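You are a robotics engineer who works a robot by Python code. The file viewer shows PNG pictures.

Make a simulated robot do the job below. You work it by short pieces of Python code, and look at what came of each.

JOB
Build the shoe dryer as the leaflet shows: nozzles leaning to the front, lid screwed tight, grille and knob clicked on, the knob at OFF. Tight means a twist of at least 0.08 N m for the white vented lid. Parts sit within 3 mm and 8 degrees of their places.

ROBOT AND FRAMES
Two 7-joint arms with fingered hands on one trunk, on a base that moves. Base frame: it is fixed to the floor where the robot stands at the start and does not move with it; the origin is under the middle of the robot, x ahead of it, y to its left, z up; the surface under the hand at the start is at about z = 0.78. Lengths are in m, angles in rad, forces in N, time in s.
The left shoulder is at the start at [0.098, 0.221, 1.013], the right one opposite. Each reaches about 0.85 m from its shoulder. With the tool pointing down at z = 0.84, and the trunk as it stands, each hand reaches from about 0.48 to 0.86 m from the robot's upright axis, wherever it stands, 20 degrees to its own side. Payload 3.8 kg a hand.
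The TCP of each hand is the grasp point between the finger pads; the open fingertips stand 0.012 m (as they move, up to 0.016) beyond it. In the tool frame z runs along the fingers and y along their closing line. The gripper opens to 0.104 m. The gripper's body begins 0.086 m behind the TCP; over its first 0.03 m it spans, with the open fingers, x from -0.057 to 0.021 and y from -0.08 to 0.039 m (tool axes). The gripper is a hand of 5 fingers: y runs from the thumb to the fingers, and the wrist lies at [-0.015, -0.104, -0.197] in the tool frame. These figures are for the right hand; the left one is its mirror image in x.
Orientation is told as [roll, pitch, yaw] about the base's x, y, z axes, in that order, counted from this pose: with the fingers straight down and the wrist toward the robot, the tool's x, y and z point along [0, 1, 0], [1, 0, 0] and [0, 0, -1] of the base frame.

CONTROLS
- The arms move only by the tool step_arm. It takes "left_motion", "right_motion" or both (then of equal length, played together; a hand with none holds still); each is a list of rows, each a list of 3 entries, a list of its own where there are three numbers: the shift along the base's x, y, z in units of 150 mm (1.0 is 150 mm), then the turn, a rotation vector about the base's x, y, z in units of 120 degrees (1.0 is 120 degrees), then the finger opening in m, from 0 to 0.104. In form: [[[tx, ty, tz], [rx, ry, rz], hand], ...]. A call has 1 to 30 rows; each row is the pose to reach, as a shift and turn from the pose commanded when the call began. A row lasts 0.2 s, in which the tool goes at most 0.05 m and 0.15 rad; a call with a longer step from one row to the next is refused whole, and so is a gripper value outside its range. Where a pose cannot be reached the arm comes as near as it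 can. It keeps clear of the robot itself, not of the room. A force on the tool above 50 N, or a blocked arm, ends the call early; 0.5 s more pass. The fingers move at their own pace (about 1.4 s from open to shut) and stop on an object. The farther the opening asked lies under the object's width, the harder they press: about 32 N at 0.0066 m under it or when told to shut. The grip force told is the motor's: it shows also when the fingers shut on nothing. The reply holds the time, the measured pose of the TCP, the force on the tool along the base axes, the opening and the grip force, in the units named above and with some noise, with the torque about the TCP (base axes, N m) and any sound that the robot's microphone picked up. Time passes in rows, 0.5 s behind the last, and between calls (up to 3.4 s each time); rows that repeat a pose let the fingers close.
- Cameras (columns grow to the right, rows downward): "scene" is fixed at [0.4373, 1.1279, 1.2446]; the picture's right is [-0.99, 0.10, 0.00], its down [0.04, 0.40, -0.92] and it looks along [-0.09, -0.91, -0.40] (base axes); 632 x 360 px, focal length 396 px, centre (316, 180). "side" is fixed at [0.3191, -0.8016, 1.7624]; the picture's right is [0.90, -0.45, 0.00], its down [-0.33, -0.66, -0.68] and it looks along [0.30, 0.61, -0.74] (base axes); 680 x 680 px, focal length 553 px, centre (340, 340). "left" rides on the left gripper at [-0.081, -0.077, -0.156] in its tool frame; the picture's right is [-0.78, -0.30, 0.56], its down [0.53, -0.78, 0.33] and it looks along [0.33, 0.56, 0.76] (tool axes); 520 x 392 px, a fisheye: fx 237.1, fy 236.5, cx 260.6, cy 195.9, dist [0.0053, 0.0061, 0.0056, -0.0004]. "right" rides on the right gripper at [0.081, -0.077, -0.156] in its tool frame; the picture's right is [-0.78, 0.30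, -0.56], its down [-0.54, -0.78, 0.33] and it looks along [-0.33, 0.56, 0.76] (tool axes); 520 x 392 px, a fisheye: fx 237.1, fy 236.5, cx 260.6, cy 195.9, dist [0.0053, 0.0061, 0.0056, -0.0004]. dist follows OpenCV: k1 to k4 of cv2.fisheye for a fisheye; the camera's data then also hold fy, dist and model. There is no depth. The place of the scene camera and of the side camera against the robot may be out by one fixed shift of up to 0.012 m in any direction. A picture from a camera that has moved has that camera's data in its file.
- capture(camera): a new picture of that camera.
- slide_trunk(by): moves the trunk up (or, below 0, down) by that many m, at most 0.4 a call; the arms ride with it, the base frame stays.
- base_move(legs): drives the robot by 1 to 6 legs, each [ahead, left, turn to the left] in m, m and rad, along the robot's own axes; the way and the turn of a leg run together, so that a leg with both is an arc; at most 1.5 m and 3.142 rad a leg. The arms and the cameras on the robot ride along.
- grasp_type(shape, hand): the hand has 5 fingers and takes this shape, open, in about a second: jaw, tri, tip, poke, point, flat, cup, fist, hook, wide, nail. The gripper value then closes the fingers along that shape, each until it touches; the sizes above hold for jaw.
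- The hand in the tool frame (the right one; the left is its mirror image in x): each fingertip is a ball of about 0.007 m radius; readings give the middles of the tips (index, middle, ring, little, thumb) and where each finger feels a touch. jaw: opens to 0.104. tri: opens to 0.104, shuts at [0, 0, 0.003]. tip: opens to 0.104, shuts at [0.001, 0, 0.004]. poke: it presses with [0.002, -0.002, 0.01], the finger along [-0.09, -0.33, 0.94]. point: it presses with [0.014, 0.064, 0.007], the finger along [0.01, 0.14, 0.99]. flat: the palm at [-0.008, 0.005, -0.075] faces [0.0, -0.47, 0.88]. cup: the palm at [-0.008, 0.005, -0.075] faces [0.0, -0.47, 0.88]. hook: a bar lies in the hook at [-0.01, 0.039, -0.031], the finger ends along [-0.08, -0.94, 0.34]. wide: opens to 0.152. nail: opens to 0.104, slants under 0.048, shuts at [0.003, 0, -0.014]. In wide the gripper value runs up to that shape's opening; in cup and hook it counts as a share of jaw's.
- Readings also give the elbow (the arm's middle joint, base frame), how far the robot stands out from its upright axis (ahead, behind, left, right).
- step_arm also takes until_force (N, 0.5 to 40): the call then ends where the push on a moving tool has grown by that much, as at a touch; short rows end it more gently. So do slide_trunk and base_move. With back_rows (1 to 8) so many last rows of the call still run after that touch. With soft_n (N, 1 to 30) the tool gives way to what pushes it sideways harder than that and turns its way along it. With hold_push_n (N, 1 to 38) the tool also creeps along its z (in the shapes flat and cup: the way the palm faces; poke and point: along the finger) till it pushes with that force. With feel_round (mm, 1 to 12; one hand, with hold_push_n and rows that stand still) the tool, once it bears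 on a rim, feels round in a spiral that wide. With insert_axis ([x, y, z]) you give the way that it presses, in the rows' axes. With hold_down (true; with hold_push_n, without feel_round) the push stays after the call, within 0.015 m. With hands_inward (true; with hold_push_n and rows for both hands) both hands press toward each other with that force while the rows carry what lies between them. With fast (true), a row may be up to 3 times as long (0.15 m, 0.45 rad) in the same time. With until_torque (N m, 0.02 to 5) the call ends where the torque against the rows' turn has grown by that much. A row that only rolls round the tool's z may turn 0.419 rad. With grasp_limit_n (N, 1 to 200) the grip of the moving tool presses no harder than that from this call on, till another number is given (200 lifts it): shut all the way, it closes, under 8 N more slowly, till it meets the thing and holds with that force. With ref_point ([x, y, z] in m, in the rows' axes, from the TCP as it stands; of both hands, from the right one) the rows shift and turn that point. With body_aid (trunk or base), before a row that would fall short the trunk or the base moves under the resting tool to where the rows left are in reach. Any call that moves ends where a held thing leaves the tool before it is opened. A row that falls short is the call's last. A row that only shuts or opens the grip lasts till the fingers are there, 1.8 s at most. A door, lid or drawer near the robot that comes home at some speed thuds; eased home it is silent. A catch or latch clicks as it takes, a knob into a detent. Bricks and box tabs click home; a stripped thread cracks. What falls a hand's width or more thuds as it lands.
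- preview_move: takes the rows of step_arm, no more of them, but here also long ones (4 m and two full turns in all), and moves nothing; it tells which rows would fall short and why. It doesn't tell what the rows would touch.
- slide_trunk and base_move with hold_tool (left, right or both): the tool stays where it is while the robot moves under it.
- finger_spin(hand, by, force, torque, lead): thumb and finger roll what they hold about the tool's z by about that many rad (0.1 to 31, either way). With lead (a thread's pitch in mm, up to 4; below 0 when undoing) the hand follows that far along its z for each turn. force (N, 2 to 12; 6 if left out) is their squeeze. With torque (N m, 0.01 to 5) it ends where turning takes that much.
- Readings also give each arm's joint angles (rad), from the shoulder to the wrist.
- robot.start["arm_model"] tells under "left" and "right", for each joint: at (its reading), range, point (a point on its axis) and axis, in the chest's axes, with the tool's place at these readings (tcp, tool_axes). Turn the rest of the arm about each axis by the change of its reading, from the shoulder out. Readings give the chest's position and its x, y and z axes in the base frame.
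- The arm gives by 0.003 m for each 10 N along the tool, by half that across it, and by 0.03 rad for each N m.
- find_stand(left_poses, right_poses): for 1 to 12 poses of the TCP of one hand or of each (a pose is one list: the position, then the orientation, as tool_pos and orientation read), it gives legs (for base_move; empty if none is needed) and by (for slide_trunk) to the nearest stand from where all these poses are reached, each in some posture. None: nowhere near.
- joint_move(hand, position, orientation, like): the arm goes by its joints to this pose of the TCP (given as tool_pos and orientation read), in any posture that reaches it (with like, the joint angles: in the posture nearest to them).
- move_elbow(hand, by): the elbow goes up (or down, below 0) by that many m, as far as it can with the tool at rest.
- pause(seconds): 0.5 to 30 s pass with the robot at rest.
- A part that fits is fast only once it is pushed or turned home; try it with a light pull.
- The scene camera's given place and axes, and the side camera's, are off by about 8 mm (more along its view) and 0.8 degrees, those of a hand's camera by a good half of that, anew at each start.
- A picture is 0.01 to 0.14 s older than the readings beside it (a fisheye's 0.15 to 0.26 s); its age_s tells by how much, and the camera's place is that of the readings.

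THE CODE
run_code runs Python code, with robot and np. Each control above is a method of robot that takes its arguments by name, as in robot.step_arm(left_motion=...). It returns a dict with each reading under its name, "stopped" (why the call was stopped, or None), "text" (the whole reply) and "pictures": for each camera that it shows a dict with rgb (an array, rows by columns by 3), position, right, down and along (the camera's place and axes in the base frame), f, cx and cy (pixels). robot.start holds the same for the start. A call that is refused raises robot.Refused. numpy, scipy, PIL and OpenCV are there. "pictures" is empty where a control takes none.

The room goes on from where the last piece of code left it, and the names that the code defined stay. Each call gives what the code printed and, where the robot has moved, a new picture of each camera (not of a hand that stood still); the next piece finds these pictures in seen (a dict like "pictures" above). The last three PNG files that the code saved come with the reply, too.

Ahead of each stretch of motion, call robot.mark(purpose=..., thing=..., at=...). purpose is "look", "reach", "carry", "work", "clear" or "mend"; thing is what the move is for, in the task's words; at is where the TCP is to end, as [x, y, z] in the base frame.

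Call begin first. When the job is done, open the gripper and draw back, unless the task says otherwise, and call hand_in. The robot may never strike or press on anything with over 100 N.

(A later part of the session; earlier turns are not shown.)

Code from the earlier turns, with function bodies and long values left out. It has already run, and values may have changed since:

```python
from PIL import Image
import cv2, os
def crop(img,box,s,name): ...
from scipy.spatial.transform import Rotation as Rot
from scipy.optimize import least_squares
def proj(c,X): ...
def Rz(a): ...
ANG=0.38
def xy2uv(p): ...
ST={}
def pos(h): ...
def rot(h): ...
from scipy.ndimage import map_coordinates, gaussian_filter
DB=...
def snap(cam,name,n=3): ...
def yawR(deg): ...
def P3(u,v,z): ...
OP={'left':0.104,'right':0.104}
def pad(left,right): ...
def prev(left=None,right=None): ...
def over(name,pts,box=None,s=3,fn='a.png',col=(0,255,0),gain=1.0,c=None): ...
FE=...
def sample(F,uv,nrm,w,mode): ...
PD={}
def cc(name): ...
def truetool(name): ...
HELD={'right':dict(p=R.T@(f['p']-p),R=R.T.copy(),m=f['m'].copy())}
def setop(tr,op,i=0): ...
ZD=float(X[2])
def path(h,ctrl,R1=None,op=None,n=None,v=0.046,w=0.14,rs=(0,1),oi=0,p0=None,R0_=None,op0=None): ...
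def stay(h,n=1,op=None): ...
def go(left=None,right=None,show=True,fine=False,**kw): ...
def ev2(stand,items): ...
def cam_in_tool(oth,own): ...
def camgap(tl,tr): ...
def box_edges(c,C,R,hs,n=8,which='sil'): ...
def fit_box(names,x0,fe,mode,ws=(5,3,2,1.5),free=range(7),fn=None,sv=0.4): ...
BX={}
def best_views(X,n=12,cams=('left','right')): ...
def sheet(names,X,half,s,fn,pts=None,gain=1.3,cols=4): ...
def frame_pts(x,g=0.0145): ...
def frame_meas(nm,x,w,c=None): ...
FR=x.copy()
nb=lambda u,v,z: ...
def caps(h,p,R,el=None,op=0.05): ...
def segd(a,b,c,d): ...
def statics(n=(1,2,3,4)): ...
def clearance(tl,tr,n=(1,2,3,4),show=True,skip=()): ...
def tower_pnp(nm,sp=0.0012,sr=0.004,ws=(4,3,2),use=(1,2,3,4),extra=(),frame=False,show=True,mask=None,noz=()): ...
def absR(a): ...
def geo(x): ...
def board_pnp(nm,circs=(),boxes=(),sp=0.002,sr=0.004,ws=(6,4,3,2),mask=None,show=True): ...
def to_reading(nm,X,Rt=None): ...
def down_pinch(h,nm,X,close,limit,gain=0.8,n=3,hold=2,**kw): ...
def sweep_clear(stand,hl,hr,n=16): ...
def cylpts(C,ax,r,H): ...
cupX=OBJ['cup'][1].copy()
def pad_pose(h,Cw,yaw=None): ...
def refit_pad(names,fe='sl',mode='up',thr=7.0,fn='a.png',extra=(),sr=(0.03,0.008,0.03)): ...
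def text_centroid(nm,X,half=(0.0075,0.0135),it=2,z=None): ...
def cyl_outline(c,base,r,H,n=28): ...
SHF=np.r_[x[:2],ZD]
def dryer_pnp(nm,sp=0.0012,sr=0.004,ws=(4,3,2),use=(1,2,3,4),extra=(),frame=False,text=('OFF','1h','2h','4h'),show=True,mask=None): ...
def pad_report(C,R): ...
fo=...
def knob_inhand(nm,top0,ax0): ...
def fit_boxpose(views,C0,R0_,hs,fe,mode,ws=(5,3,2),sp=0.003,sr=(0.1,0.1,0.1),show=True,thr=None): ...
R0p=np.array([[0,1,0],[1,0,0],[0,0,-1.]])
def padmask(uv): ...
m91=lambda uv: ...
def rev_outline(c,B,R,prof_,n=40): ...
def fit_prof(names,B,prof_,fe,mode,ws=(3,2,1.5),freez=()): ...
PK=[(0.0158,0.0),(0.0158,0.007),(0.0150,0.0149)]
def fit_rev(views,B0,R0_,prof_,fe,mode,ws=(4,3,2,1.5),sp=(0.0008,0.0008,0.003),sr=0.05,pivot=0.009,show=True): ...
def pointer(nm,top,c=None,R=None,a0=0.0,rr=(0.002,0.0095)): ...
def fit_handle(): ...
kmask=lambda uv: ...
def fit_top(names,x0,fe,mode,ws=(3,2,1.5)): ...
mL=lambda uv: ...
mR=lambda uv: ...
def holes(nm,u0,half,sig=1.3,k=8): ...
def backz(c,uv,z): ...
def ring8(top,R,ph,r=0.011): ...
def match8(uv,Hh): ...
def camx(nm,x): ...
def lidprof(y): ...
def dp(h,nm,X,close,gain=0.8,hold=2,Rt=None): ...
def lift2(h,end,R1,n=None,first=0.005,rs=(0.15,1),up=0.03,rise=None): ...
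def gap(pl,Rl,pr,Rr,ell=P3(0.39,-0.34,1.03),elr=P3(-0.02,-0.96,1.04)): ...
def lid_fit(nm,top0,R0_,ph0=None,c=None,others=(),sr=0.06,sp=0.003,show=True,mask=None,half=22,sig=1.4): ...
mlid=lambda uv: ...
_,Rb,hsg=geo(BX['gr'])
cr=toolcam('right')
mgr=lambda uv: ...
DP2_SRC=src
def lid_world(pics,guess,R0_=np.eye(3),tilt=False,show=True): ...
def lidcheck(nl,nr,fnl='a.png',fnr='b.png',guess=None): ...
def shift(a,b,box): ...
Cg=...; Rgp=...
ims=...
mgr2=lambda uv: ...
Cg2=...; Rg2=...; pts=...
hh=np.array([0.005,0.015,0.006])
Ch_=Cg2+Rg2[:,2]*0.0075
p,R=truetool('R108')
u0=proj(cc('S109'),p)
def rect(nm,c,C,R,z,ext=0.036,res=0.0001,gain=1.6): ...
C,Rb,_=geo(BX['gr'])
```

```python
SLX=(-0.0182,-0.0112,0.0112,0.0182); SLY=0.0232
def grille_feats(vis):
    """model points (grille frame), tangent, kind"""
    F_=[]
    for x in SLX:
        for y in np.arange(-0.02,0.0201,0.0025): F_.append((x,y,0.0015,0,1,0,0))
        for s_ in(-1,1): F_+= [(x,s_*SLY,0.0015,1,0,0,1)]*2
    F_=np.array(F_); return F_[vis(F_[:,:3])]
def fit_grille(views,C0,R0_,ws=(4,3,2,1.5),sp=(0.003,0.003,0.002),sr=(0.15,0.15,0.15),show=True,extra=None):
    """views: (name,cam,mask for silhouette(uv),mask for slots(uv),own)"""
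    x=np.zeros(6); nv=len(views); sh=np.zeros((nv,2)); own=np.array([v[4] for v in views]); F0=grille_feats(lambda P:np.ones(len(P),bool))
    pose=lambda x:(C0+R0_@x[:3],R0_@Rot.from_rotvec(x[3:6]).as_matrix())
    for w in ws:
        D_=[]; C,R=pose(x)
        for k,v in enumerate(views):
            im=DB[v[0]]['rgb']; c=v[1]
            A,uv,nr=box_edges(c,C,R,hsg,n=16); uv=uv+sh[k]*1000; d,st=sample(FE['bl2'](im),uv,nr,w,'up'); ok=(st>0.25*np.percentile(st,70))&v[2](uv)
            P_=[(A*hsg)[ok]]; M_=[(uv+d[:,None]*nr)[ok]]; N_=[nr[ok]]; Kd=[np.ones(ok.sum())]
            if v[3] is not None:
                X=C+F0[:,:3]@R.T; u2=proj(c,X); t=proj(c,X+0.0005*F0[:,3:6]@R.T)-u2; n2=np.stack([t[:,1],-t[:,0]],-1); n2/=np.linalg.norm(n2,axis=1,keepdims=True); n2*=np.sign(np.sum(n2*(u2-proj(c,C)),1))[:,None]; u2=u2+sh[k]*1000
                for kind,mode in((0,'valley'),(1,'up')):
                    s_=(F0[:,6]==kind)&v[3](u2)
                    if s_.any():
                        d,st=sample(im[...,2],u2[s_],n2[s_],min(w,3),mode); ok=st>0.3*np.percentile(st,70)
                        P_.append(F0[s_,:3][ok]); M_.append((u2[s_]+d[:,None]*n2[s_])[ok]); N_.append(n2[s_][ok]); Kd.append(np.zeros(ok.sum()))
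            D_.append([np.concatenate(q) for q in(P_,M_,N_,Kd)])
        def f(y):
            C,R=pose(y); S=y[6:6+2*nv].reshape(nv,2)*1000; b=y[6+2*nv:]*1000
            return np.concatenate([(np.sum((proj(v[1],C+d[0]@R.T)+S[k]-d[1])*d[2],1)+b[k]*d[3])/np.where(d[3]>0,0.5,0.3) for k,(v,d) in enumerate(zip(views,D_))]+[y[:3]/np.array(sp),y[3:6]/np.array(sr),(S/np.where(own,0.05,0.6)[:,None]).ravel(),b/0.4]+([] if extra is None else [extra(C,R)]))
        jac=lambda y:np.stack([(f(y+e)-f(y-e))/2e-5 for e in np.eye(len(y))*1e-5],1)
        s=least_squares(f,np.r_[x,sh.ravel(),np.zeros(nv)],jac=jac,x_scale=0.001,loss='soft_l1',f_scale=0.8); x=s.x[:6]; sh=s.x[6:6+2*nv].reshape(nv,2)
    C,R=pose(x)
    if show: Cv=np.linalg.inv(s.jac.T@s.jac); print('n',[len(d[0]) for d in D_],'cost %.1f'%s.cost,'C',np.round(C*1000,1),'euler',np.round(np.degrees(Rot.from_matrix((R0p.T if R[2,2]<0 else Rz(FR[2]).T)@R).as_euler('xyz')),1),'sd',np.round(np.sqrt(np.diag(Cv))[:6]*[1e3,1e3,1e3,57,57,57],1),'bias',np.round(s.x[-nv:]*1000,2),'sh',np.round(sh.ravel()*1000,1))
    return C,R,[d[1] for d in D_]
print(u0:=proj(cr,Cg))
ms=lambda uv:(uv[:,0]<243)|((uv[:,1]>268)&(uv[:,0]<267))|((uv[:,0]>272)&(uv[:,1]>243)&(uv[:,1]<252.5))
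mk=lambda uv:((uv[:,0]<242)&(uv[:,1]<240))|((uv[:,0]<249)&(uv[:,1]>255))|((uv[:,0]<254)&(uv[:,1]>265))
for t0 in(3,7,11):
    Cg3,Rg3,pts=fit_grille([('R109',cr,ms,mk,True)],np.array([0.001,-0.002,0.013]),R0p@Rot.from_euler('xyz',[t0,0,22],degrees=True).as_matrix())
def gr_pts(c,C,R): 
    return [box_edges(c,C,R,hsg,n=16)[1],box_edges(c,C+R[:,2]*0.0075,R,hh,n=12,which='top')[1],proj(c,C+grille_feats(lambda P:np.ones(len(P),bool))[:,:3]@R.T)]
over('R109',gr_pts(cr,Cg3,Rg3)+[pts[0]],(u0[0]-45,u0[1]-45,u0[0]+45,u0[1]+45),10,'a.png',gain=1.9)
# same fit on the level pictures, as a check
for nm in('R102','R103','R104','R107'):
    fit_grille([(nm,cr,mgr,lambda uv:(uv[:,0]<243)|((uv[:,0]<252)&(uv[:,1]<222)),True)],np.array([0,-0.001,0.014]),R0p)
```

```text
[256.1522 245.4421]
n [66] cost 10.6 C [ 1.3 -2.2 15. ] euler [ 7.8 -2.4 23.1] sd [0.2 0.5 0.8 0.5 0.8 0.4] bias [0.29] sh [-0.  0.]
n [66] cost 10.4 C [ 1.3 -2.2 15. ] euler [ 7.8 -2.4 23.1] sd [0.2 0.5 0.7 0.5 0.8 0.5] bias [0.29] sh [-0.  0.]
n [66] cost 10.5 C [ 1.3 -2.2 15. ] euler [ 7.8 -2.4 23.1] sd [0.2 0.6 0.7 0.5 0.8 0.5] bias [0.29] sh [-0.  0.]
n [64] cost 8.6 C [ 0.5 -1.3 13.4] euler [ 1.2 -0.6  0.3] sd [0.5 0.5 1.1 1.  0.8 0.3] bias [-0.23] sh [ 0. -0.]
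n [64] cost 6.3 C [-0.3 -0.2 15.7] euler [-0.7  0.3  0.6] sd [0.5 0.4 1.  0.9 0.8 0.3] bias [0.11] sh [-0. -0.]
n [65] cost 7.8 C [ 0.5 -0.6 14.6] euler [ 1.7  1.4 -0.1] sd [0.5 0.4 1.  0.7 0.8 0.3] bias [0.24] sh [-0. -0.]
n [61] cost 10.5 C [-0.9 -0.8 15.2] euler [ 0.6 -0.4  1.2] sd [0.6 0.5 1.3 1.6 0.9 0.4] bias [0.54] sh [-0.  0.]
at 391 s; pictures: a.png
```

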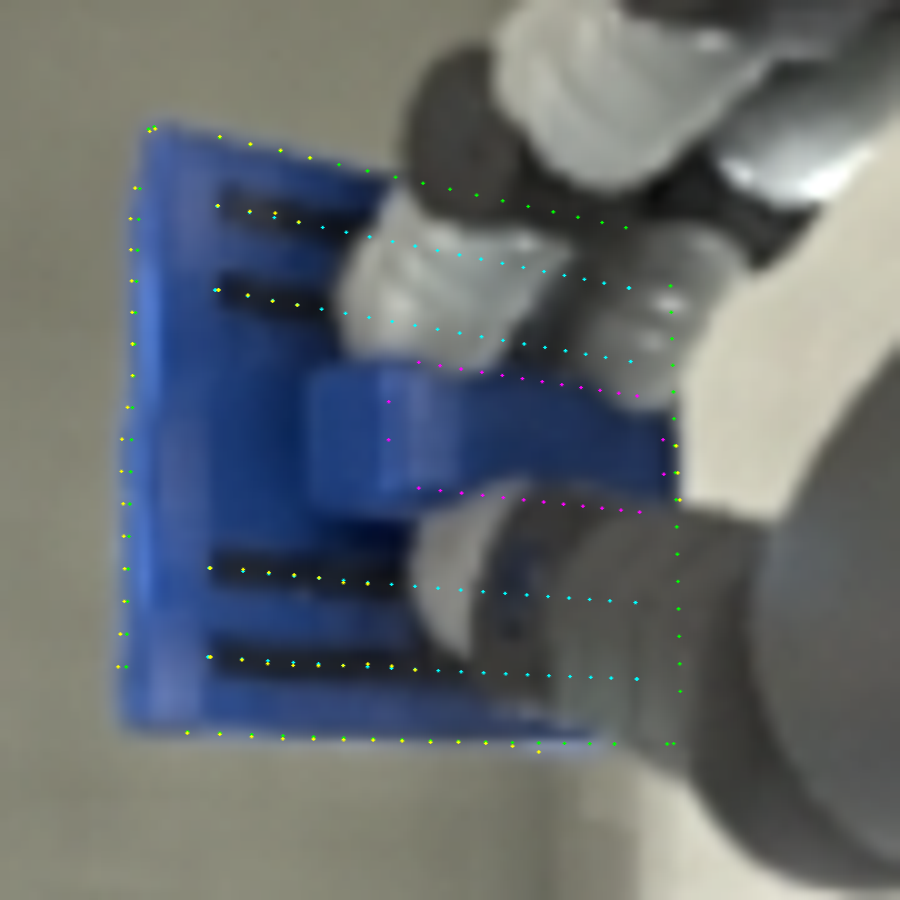

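```python
HELD['right']=dict(p=Cg3-0.0014*Rg3[:,2]-[0,0,0.0004],R=Rg3,kind='grille')
Rt=Rz(FR[2])@Rg3.T; Xt=np.r_[FR[:2],FR[5]+0.008]-Rt@HELD['right']['p']
dryer_pnp2('R109',use=(4,3),force=True,sr=0.003)
pr,Rr_=to_reading('R109',Xt,Rt); print(pr,xy2uv(pr))
st=(*xy2uv(ST['robot x, y, heading'][:2]),np.degrees(ST['robot x, y, heading'][2]-ANG))
La=(P3(0.50,-0.39,0.945),yawR(-32))
ev2(st,[('La','left',*La),('gr','right',pr,Rr_)])
p0=pos('left')
tl=stay('left',1,0.058)+setop(path('left',[p0+[0,0,0.03],p0+[0,0,0.075]+P3(-0.02,0.01,0),P3(0.46,-0.60,0.945),La[0]],La[1],rs=(0.2,1)),0.058)
n=len(tl); print(n)
trr=path('right',[P3(0.44,-0.76,0.94),np.r_[pr[:2],0.925],pr],Rr_,rs=(0,0.85)); print(len(trr))
for lag in(3,4,5):
    tr=stay('right',lag)+trr; clearance(tl,tr); print(camgap(tl,tr))
tr=stay('right',4)+trr
a_,b_=pad(tl,tr)
for a,b in zip(a_,b_): print(np.round(xy2uv(a[0]),3),round(a[0][2],3),'|',np.round(xy2uv(b[0]),3),round(b[0][2],3))
prev(tl,tr)
```

```text
R109 pd [ 0.1  0.4 -0.1 -0.6  0.8 -1. ] n [30, 29] [0.51] [] off [-0.4 -0.5  0.1] rot [-0.08  0.02  0.01]
   knob n 40 bias 0.13
[ 0.7024 -0.4017  0.8824] [ 0.5032 -0.6336]
stand (np.float64(-0.07793204441614965), np.float64(-0.4118746368169801), np.float64(-22.459945569128273))
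 La     left  err 0.000 margin 0.38 elbow uv [ 0.3  -0.04] z 1.03 q [ 1.91  1.28 -1.18  2.13  1.39 -1.41  0.68]
 gr     right err 0.000 margin 0.60 elbow uv [ 0.17 -0.8 ] z 1.10 q [ 2.21  0.26 -1.76  1.53 -1.93  1.4  -1.86]
15
12
clear arms 0.036 (5, 'cam', 'cam') [73, 68, 54, 37, 38, 36, 37, 41, 47, 51, 57, 59, 59, 62, 63]
clear left 0.032 (0, 'fing2', 'tower3') [31, 31, 34, 40, 57, 54, 62, 66, 87, 113, 135, 152, 162, 168, 169]
clear right 0.044 (14, 'knuck', 'tower1') [158, 158, 158, 152, 134, 113, 98, 78, 65, 65, 59, 48, 44, 44, 44]
[0.127 0.121 0.106 0.086 0.087 0.085 0.088 0.094 0.101 0.105 0.113 0.124 0.135 0.141 0.143]
clear arms 0.047 (3, 'cam', 'cam') [73, 68, 54, 47, 68, 80, 79, 79, 80, 77, 70, 68, 69, 65, 64, 63]
clear left 0.032 (0, 'fing2', 'tower3') [31, 31, 34, 40, 57, 54, 62, 66, 87, 113, 135, 152, 162, 168, 169, 169]
clear right 0.044 (15, 'knuck', 'tower1') [158, 158, 158, 158, 152, 134, 113, 98, 78, 65, 65, 59, 48, 44, 44, 44]
[0.127 0.121 0.106 0.095 0.117 0.129 0.129 0.13  0.133 0.13  0.124 0.124 0.13  0.138 0.142 0.143]
clear arms 0.047 (3, 'cam', 'cam') [73, 68, 54, 47, 78, 109, 124, 123, 122, 115, 101, 85, 76, 75, 66, 64, 63]
clear left 0.032 (0, 'fing2', 'tower3') [31, 31, 34, 40, 57, 54, 62, 66, 87, 113, 135, 152, 162, 168, 169, 169, 169]
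clear right 0.044 (16, 'knuck', 'tower1') [158, 158, 158, 158, 158, 152, 134, 113, 98, 78, 65, 65, 59, 48, 44, 44, 44]
[0.127 0.121 0.106 0.095 0.126 0.158 0.173 0.172 0.173 0.167 0.155 0.139 0.132 0.133 0.138 0.142 0.143]
[ 0.503 -0.731] 0.856 | [ 0.376 -0.918] 0.945
[ 0.503 -0.731] 0.864 | [ 0.376 -0.918] 0.945
[ 0.5  -0.73] 0.888 | [ 0.376 -0.918] 0.945
[ 0.486 -0.716] 0.922 | [ 0.376 -0.918] 0.945
[ 0.474 -0.675] 0.936 | [ 0.379 -0.909] 0.945
[ 0.469 -0.63 ] 0.941 | [ 0.389 -0.884] 0.944
[ 0.471 -0.584] 0.943 | [ 0.406 -0.844] 0.943
[ 0.476 -0.539] 0.944 | [ 0.423 -0.803] 0.941
[ 0.482 -0.494] 0.944 | [ 0.441 -0.763] 0.938
[ 0.488 -0.457] 0.945 | [ 0.459 -0.723] 0.935
[ 0.493 -0.429] 0.945 | [ 0.478 -0.684] 0.931
[ 0.496 -0.41 ] 0.945 | [ 0.492 -0.655] 0.92
[ 0.499 -0.397] 0.945 | [ 0.5   -0.639] 0.905
[ 0.5   -0.391] 0.945 | [ 0.503 -0.634] 0.891
[ 0.5  -0.39] 0.945 | [ 0.503 -0.634] 0.884
[ 0.5  -0.39] 0.945 | [ 0.503 -0.634] 0.882
preview 16 every row is in reach
left fingertips at the last pose, as now bent (base frame): [[0.635, -0.182, 0.942], [0.609, -0.169, 1.005], [0.61, -0.152, 1.011], [0.611, -0.14, 1.017], [0.582, -0.174, 0.943]]
right fingertips at the last pose, as now bent (base frame): [[0.708, -0.389, 0.878], [0.713, -0.41, 0.879], [0.698, -0.417, 0.951], [0.695, -0.428, 0.957], [0.69, -0.403, 0.879]]
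at 391 s; pictures: scene, side
```

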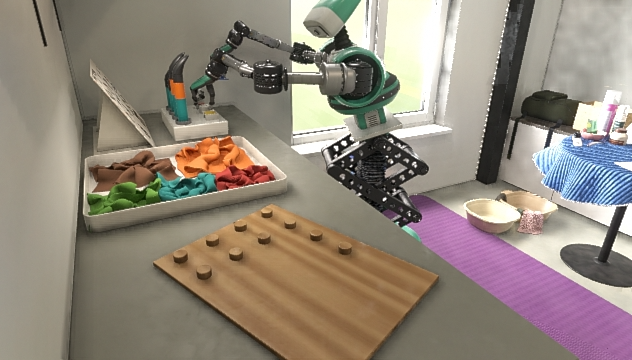

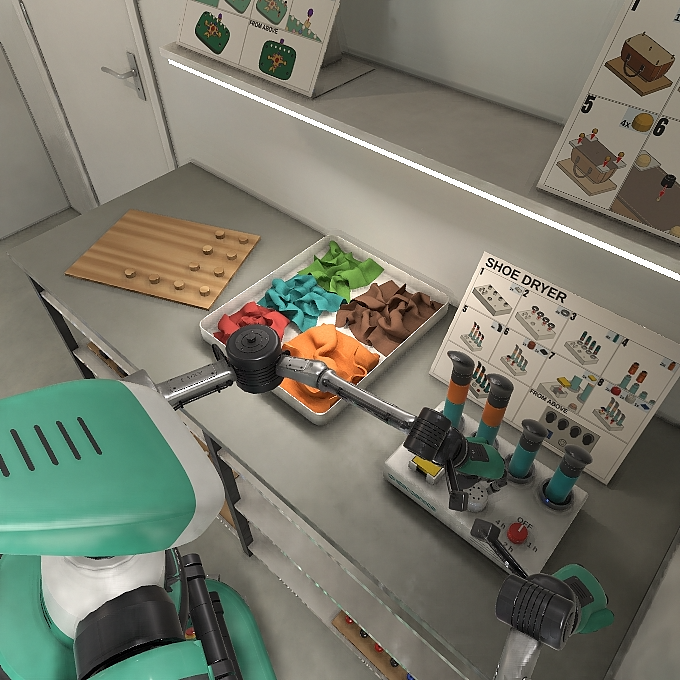

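```python
tr=stay('right',5)+trr
robot.mark(purpose='carry',thing='blue grille (left hand lets go of the lid and clears)',at=[float(x) for x in pr])
r=go(tl,tr)
snap('left','L110',5); snap('right','R110',5); snap('side','S110',3)
print(ST['right_fingertips'])
u0=proj(cr,Cg)
over('R110',gr_pts(cr,Cg3,Rg3),(u0[0]-55,u0[1]-50,u0[0]+45,u0[1]+50),9,'a.png',gain=1.6)
u0=proj(cc('L110'),np.r_[FR[:2],FR[5]])
over('L110',[],(u0[0]-50,u0[1]-50,u0[0]+50,u0[1]+50),9,'b.png',gain=1.6)
```

```text
t 395.8 stopped:  | base [0.0804, -0.4114, -0.012]
   left [0.6113, -0.1772, 0.9467] [0.001, 0.002, -0.183] F [-0.3, 0.7, -0.4] T [0.02, 0.01, 0.0] op 0.0574 g 0.1 elb [ 0.3  -0.04] 1.03
   right [0.7048, -0.402, 0.8813] [-0.143, -0.02, -0.02] F [0.4, 0.1, 0.1] T [-0.03, -0.01, -0.02] op 0.0019 g 21.6 elb [ 0.18 -0.8 ] 1.03
   >> ['right_touch: [[0.0068, 0.0049, 0.0037], [-0.0064, 0.0037, 0.0038], -, -, [0.0009, -0.0081, 0.0046]]']
   err left [ 2.3 -0.5  1.7] [ 0.08  0.1  -0.26]
   err right [ 2.4 -0.3 -1.1] [-0.15 -0.27  0.19]
[[0.0071, 0.0083, 0.0047], [-0.0068, 0.0079, 0.0044], [-0.0253, -0.0036, -0.0665], [-0.0366, -0.0068, -0.0707], [0.001, -0.0122, 0.0032]]
at 396 s; pictures: scene, right, left, side, a.png, b.png
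```

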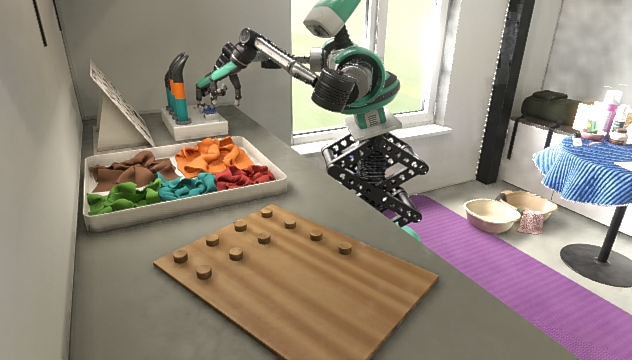

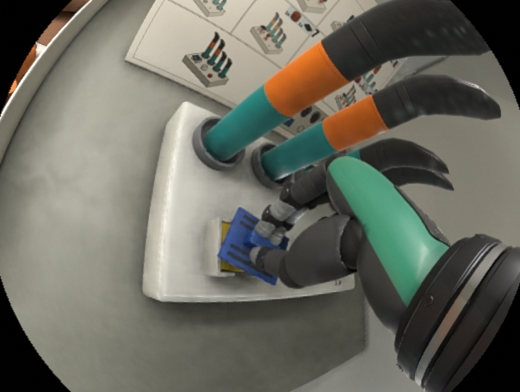

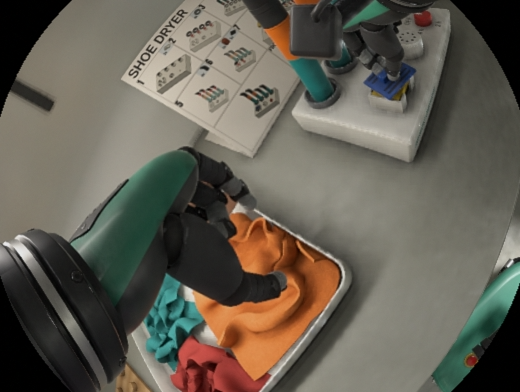

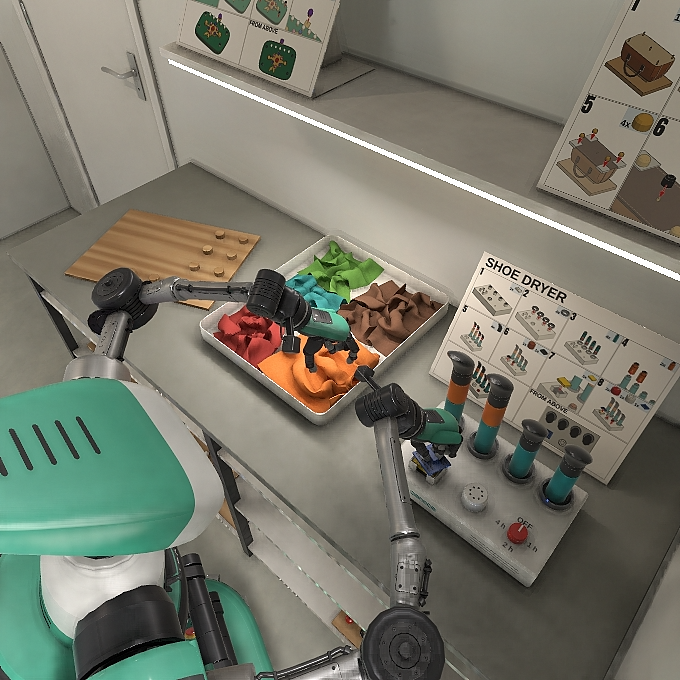

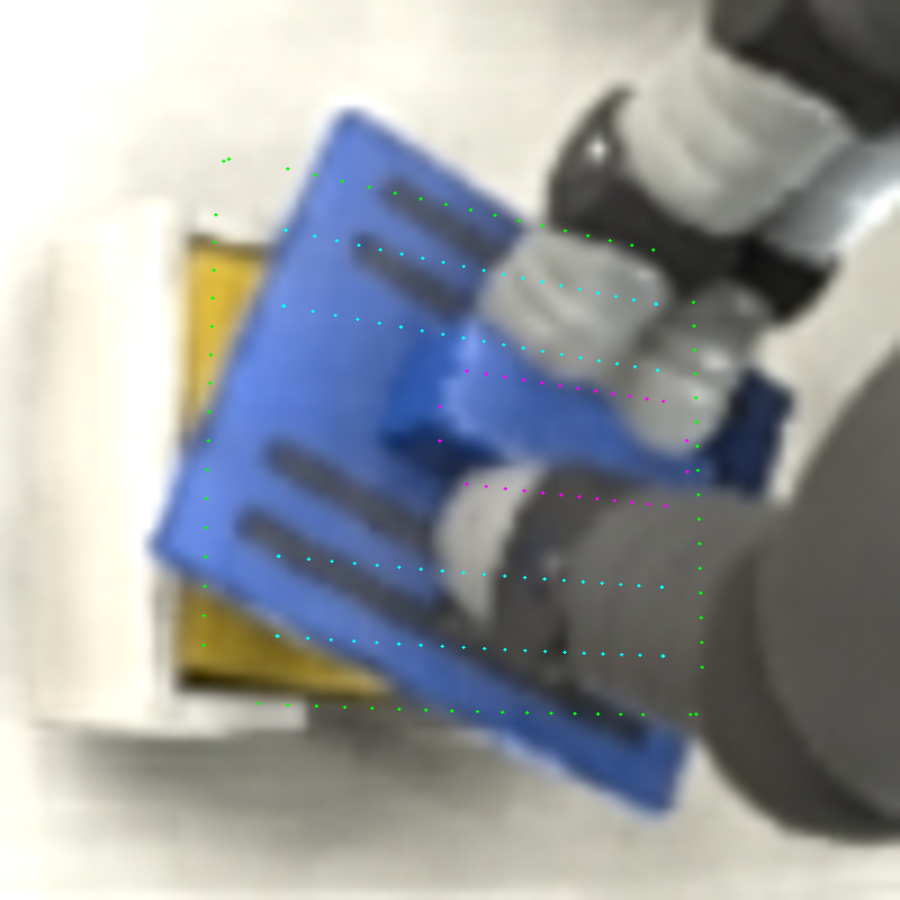

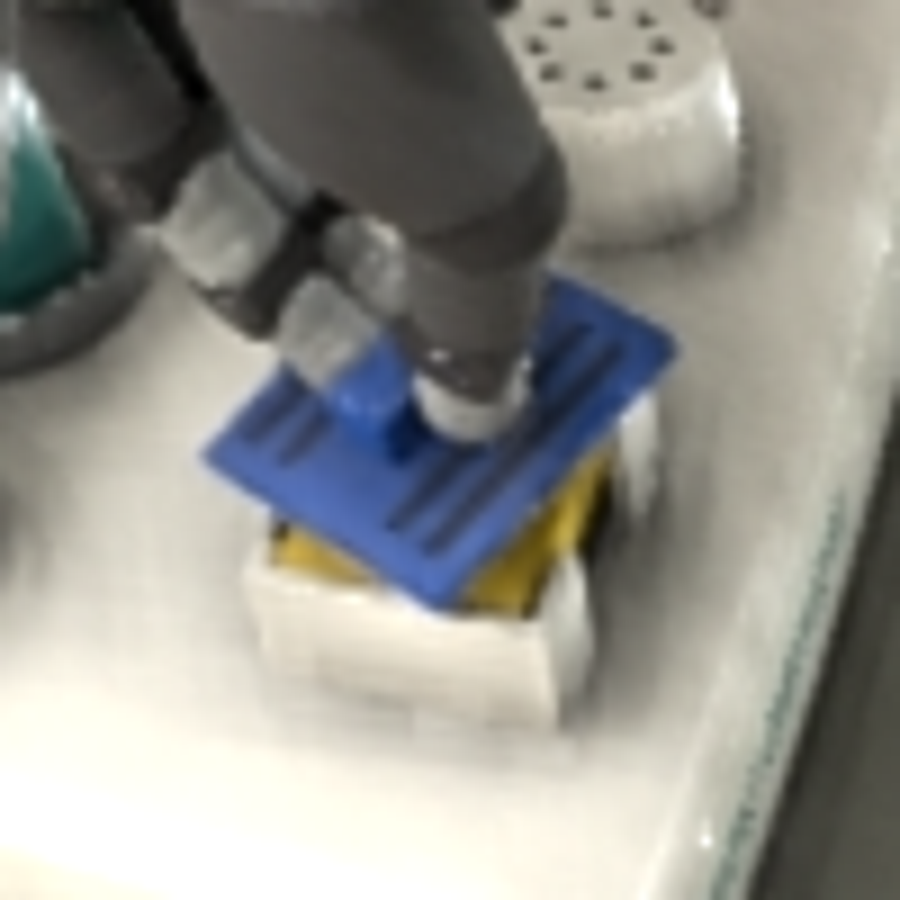

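```python
o2=dryer_pnp2('R110',use=(1,2),text=(),knob=False,frame=False)
o1=dryer_pnp2('L110',use=(1,),text=(),knob=True,frame=False)
ms1=lambda uv:(uv[:,0]<256)|((uv[:,1]>274)&(uv[:,0]<276))|((uv[:,0]>283)&(uv[:,1]>236)&(uv[:,1]<248))
mk1=lambda uv:(uv[:,0]<247)|((uv[:,0]<254)&(uv[:,1]<224))
Cg4,Rg4,pts=fit_grille([('R110',cr,ms1,mk1,True)],np.array([0,-0.001,0.0145]),R0p@Rz(-0.05))
cl=cam_in_tool('L110','R110'); u1=proj(cc('L110'),np.r_[FR[:2],FR[5]]); print(u1)
ox,oy=int(u1[0]-50),int(u1[1]-50); Q=lambda uv:(uv-[ox,oy])*9
ms2=lambda uv:~((Q(uv)[:,0]>270)&(Q(uv)[:,0]<560)&(Q(uv)[:,1]<390))
mk2=lambda uv:~((Q(uv)[:,0]>300)&(Q(uv)[:,0]<550)&(Q(uv)[:,1]<455))
Cg4,Rg4,pts=fit_grille([('R110',cr,ms1,mk1,True),('L110',cl,ms2,mk2,False)],Cg4,Rg4)
p,R=truetool('R110'); print('world',np.round(Rz(ANG).T@(p+R@Cg4-np.r_[FR[:2],FR[5]])*1000,1),np.round(np.degrees(Rot.from_matrix(Rz(FR[2]).T@R@Rg4).as_euler('xyz')),1))
u0=proj(cr,Cg)
over('R110',gr_pts(cr,Cg4,Rg4)[:1]+[fo,pts[0]],(u0[0]-65,u0[1]-50,u0[0]+45,u0[1]+50),8,'a.png',gain=1.2)
over('L110',gr_pts(cl,Cg4,Rg4)[:1]+[fo,pts[1]],(u1[0]-50,u1[1]-50,u1[0]+50,u1[1]+50),9,'b.png',gain=1.3)
over('R110',[np.vstack(o2)],None,2,'c.png')
```

```text
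R110 pd [-0.6 -0.1 -0.5 -0.2 -0.9  1. ] n [27, 5] [] [] off [-0.4  0.8 -0.2] rot [ 0.07  0.01 -0.03]
   knob n 0 bias 0.00
L110 pd [-0.2  0.8 -0.6  0.1  3.6 -2.4] n [29] [] [] off [-1.1 -0.  -0.1] rot [-0.22  0.1   0.03]
   knob n 38 bias -0.14
n [70] cost 9.2 C [-1.8 -1.4 15.1] euler [ 0.1  0.3 -0.8] sd [0.5 0.4 1.  0.6 0.8 0.3] bias [0.11] sh [0. 0.]
[391.0693  82.9565]
n [70, 87] cost 17.3 C [-1.9 -1.3 15.4] euler [-0.   0.4 -0.7] sd [0.4 0.4 0.8 0.4 0.5 0.2] bias [0.16 0.14] sh [-0.   0.  -0.  -0.6]
world [ 2.2 -3.4  7.7] [ -8.1  -0.8 -23.8]
at 396 s; pictures: a.png, b.png, c.png
```

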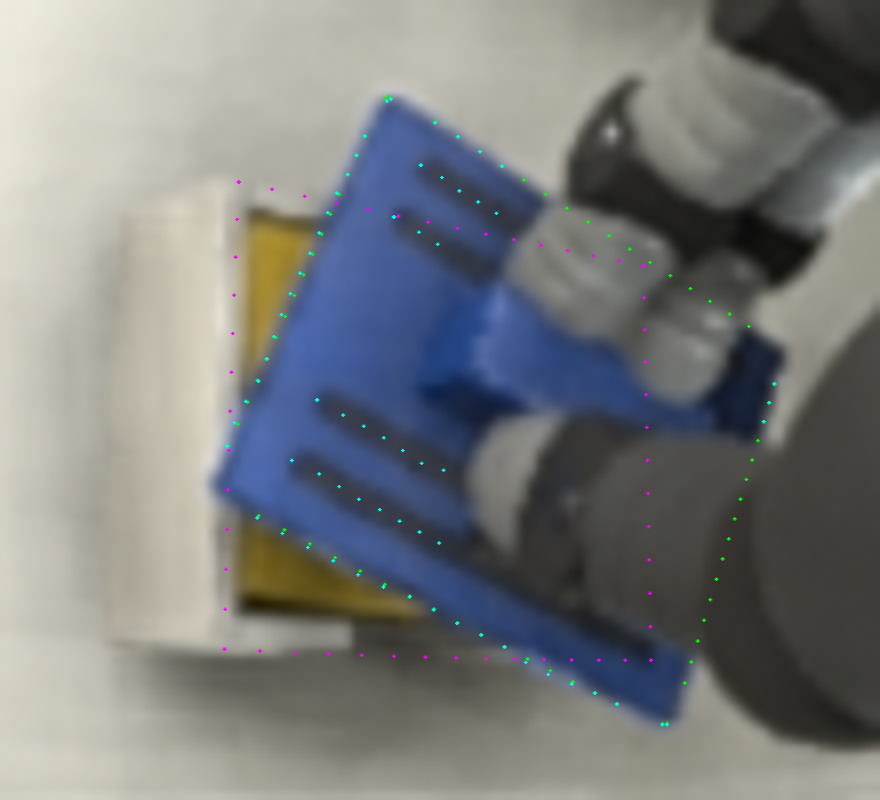

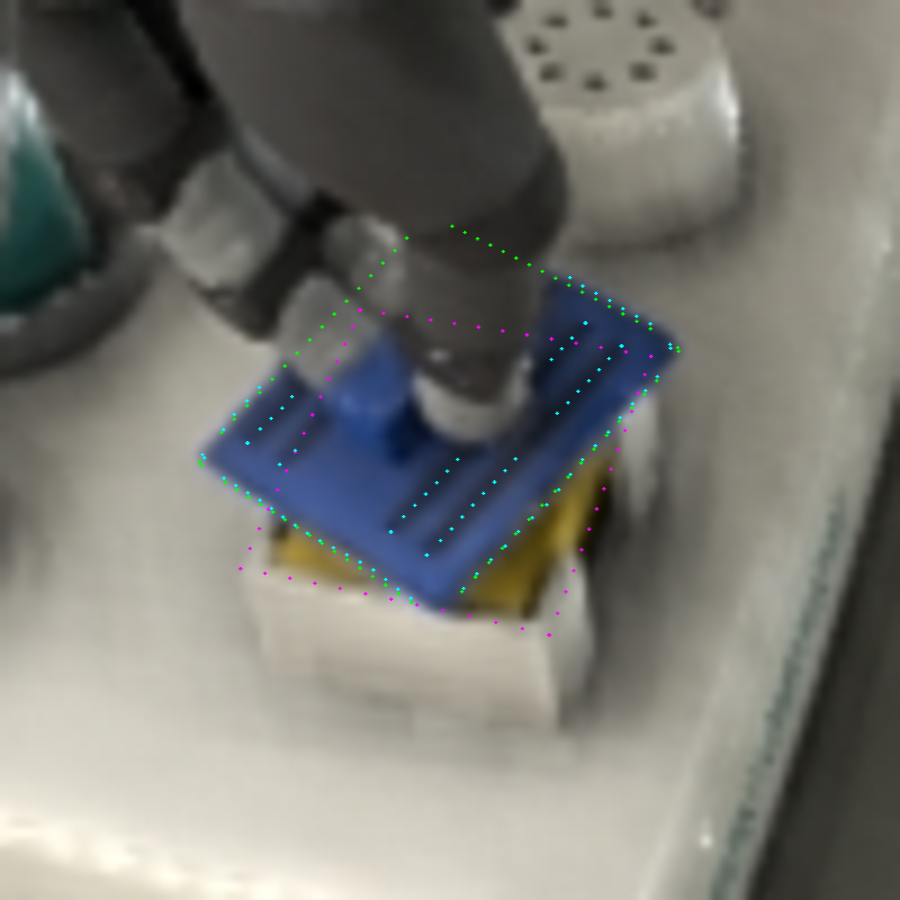

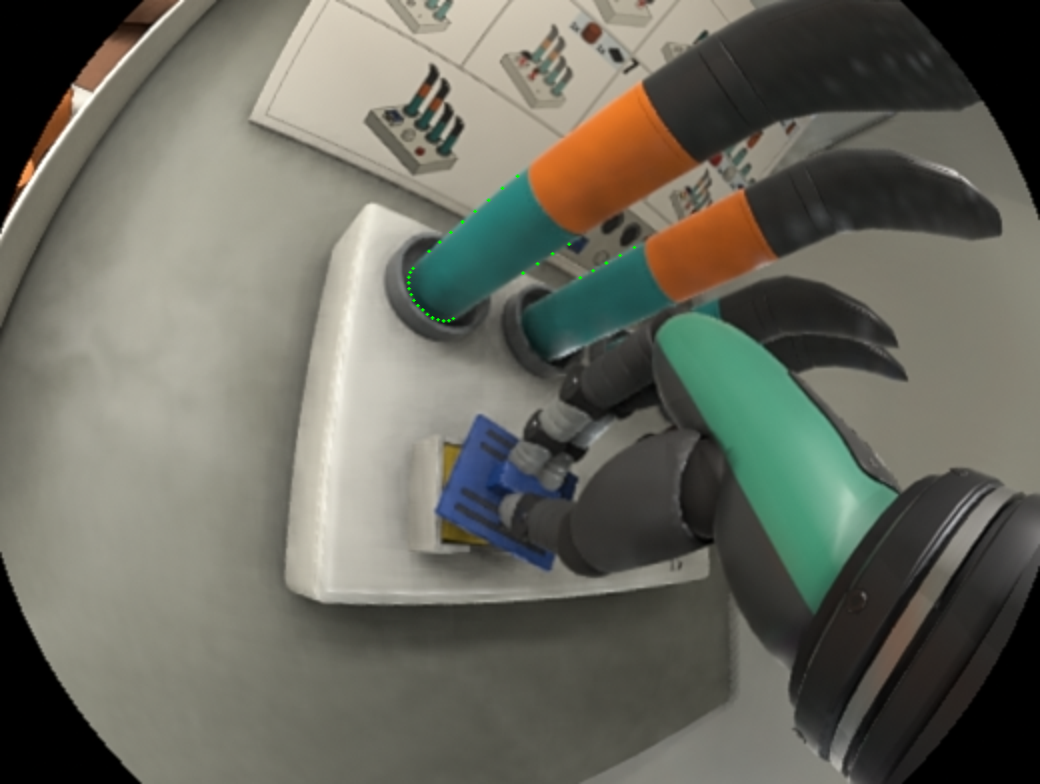

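```python
HELD['right']=dict(p=Cg4-0.0014*Rg4[:,2]-[0,0,0.0003],R=Rg4,kind='grille')
Rt=Rz(FR[2])@Rg4.T; Xt=np.r_[FR[:2],FR[5]+0.0055]-Rt@HELD['right']['p']
pr,Rr_=to_reading('R110',Xt,Rt); print(pr,pr-pos('right'))
p0=pos('right'); R0_=rot('right'); rv=Rot.from_matrix(Rr_@R0_.T).as_rotvec(); print(np.linalg.norm(rv))
fs=[0.12,0.38,0.65,0.87,0.97,1.0]; up=[0.0015,0.002,0.0015,0.0007,0,0]
tr=[(p0+(pr-p0)*f+[0,0,u_],Rot.from_rotvec(rv*f).as_matrix()@R0_,OP['right']) for f,u_ in zip(fs,up)]
clearance(None,tr); prev(None,tr)
robot.mark(purpose='mend',thing='blue grille (square it over the frame)',at=[float(x) for x in pr])
r=go(None,tr,fine=True)
snap('left','L111',5); snap('right','R111',5); snap('side','S111',3)
print(ST['right_fingertips'])
def grcheck(nr_,nl_,C0,R0_,fa='a.png',fb='b.png'):
    dryer_pnp2(nr_,use=(1,2),text=(),knob=False); dryer_pnp2(nl_,use=(1,),text=(),knob=False)
    cl=cam_in_tool(nl_,nr_)
    C,R_,pts=fit_grille([(nr_,cr,ms1,mk1,True)],C0,R0_)
    C,R_,pts=fit_grille([(nr_,cr,ms1,mk1,True),(nl_,cl,ms2,mk2,False)],C,R_)
    p,R=truetool(nr_); print('world',np.round(Rz(ANG).T@(p+R@C-np.r_[FR[:2],FR[5]])*1000,1),np.round(np.degrees(Rot.from_matrix(Rz(FR[2]).T@R@R_).as_euler('xyz')),1))
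    fo2=fo-[0,0,FR[5]-ZD]
    over(nr_,gr_pts(cr,C,R_)[:1]+[fo,pts[0],fo2],(u0[0]-65,u0[1]-50,u0[0]+45,u0[1]+60),8,fa,gain=1.2)
    over(nl_,gr_pts(cl,C,R_)[:1]+[fo,pts[1],fo2],(u1[0]-50,u1[1]-50,u1[0]+50,u1[1]+50),9,fb,gain=1.3)
    return C,R_
Cg5,Rg5=grcheck('R111','L111',Cg4,Rg4)
```

```text
[ 0.7008 -0.4015  0.8807] [-0.004   0.0005 -0.0006]
0.43971150449026547
clear arms 0.071 (0, 'knuck', 'cam') [71, 82, 86, 94, 98, 100]
clear left 0.167 (0, 'fing2', 'tower1') [167, 167, 167, 167, 167, 167]
clear right 0.044 (0, 'knuck', 'tower1') [43, 46, 48, 49, 50, 50]
preview 6 every row is in reach
right fingertips at the last pose, as now bent (base frame): [[0.705, -0.391, 0.878], [0.709, -0.404, 0.878], [0.705, -0.426, 0.948], [0.707, -0.438, 0.952], [0.688, -0.405, 0.879]]
t 397.3 stopped:  | base [0.0804, -0.4114, -0.012]
   left [0.6112, -0.1772, 0.9467] [0.001, 0.002, -0.183] F [-0.6, -1.1, -0.5] T [-0.01, -0.01, 0.01] op 0.0574 g 0.0 elb [ 0.3  -0.04] 1.03
   right [0.6991, -0.399, 0.8824] [0.001, 0.001, 0.391] F [-0.5, 0.1, 0.5] T [0.02, -0.03, 0.01] op 0.0024 g 22.1 elb [ 0.14 -0.85] 1.01
   >> ['right_touch: [[0.0108, 0.0048, 0.0034], [-0.008, 0.0038, 0.0041], -, -, [0.0026, -0.0076, 0.0041]]']
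   err right [-1.7  2.5  1.7] [-0.08  0.45 -0.19]
[[0.0102, 0.0088, 0.0047], [-0.0077, 0.0069, 0.0041], [-0.0253, -0.0036, -0.0665], [-0.0366, -0.0068, -0.0707], [0.0017, -0.0115, 0.0031]]
R111 pd [ 1.2  1.1  0.2 -3.2  2.9  0.5] n [8, 0] [] [] off [ 0.2 -2.5  0.3] rot [-0.17 -0.02 -0.18]
   knob n 0 bias 0.00
L111 pd [ 0.2  0.2  0.1 -0.8  1.3  0.4] n [31] [] [] off [-0.4 -0.1 -0.4] rot [-0.02  0.09 -0.02]
   knob n 0 bias 0.00
n [77] cost 8.8 C [ 0.3 -1.3 15.1] euler [-0.   2.  -1.7] sd [0.5 0.4 1.  0.5 0.7 0.3] bias [0.17] sh [-0. -0.]
n [77, 88] cost 23.7 C [-0.2 -0.7 16.4] euler [-0.1  1.6 -2. ] sd [0.5 0.4 0.9 0.4 0.5 0.2] bias [0.29 0.19] sh [ 0.   0.  -0.3  1. ]
world [-0.9  1.4  7.7] [-0.2  1.7 -1.6]
at 397 s; pictures: scene, right, side, a.png, b.png
```

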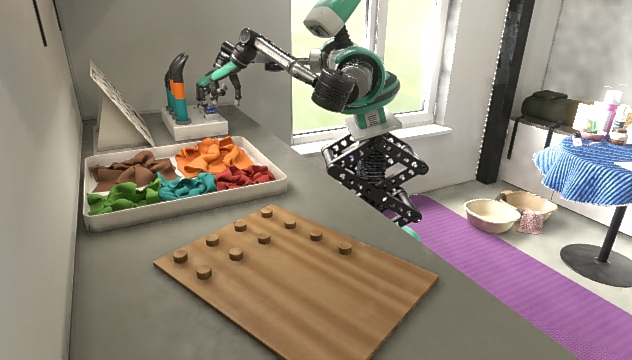

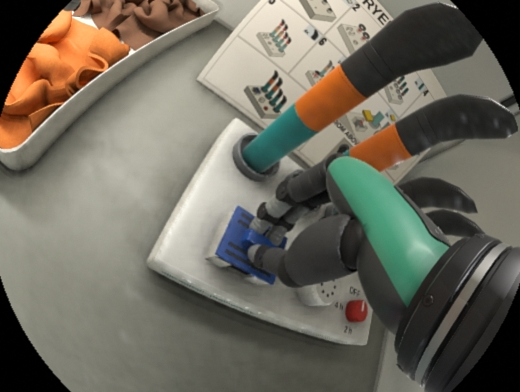

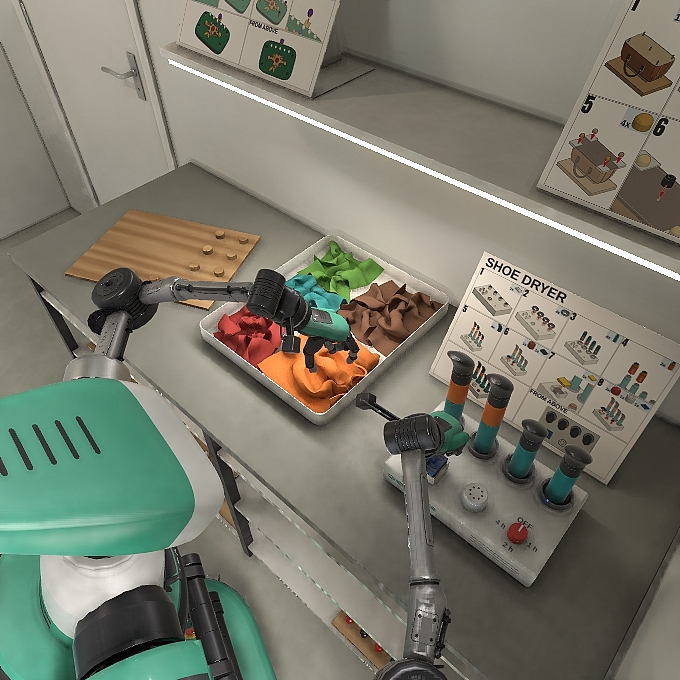

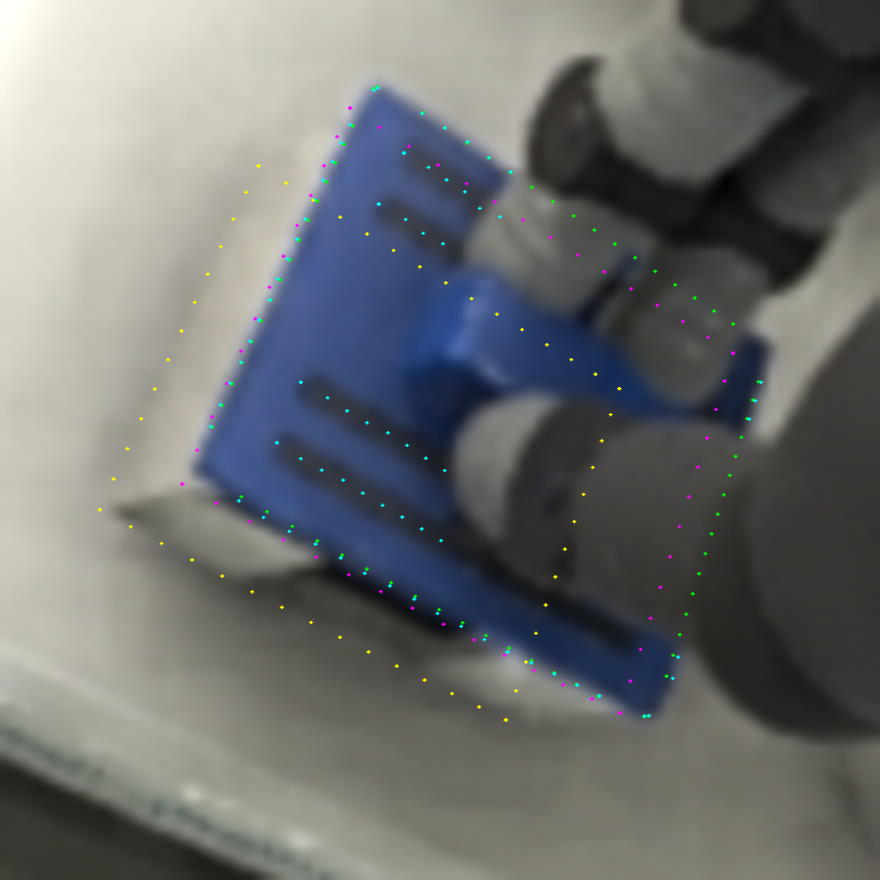

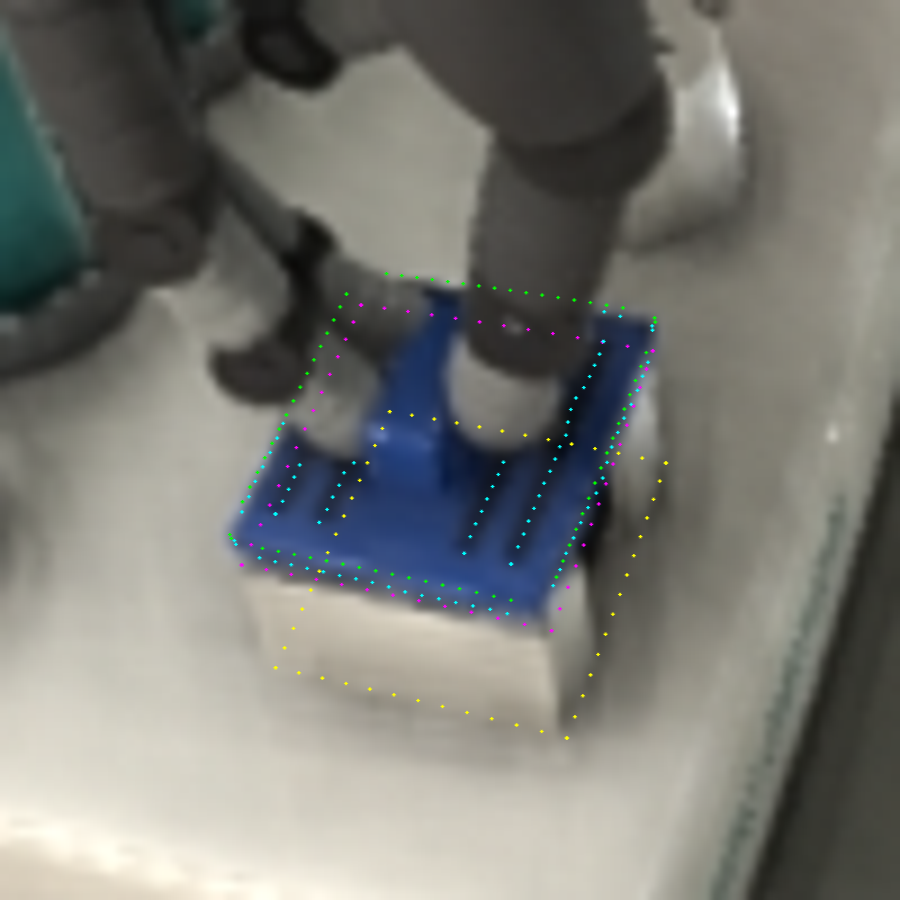

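```python
LIDT=np.r_[cupX[:2]+(Rz(ANG)@[-0.0002,-0.0003,0])[:2],0.8621]; LIDPH=np.radians(31.9)
src=DP2_SRC.replace("def dryer_pnp2(","def dryer_pnp3(").replace("knob=True","knob=True,lid=None,nomask=False")
src=src.replace("&~((xx<279+m)&(uv[:,1]>146-m))","&(nomask|~((xx<279+m)&(uv[:,1]>146-m)))")
src=src.replace("        Kb=SHF","""        if lid is not None:
            X8=ring8(LIDT,np.eye(3),LIDPH); u8=proj(c,X8); Hh=holes(nm,proj(c,LIDT),lid[0],lid[1],k=lid[2])
            for q in Hh:
                j=np.argmin(np.linalg.norm(u8-q[:2],axis=1))
                if np.linalg.norm(u8[j]-q[:2])<w*0.7: Pt.append((X8[j],q[:2],0.35))
        Kb=SHF""")
DP3_SRC=src; exec(src)
oL=dryer_pnp3('L110',use=(1,),text=(),lid=(10,0.9,7))
PD['L111']=PD['L110'].copy(); 
for k in('tcp','R'): DB['L111'][k]=DB['L110'][k]
for k in('position','right','down','along'): DB['L111'][k]=DB['L110'][k]
print('L110->L111 image shift',shift('L110','L111',(130,20,280,150)))
oR=dryer_pnp3('R111',use=(1,),text=(),nomask=True,lid=(12,1.1,5),mask=lambda uv:~((uv[:,0]>268)&(uv[:,1]>168)&(uv[:,1]<290)))
over('R111',[np.vstack(oR),ring8(LIDT,np.eye(3),LIDPH),rev_outline(cc('R111'),SHF+[0,0,0.0007],Rz(ANG),PK,n=40)[0],fo,fo-[0,0,FR[5]-ZD]],(180,100,400,345),4,'a.png',gain=1.2)
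over('L110',[np.vstack(oL),ring8(LIDT,np.eye(3),LIDPH),rev_outline(cc('L110'),SHF+[0,0,0.0007],Rz(ANG),PK,n=40)[0],fo,fo-[0,0,FR[5]-ZD]],(290,0,450,130),7,'b.png',gain=1.3)
ims=[]
for nm in('R98','L105'):
    u_=proj(cc(nm),np.r_[FR[:2],FR[5]-0.01]); ims.append(over(nm,[fo,fo-[0,0,FR[5]-ZD]],(int(u_[0])-45,int(u_[1])-45,int(u_[0])+45,int(u_[1])+45),8,None,gain=1.2))
Image.fromarray(np.hstack(ims)).save('c.png'); print(FR)
```

```text
L110 pd [ 0.5  1.6 -0.8  0.6  2.6 -3.1] n [29] [0.14, 0.15, 0.1, 0.12, 0.25, 0.16, 0.21] [] off [-1.9  0.1 -0.5] rot [-0.22  0.03  0.07]
   knob n 37 bias -0.07
L110->L111 image shift [-0.03 -0.04]
R111 pd [-0.7  0.3  0.5 -7.4  6.3 11.2] n [31] [0.2, 0.12, 0.17, 0.12, 0.33] [] off [-0.7 -1.5 -0.7] rot [-0.02 -0.09 -0.84]
   knob n 40 bias 0.21
[ 0.7    -0.4029  0.3814  0.0223  0.0274  0.8585]
at 397 s; pictures: a.png, b.png, c.png
```

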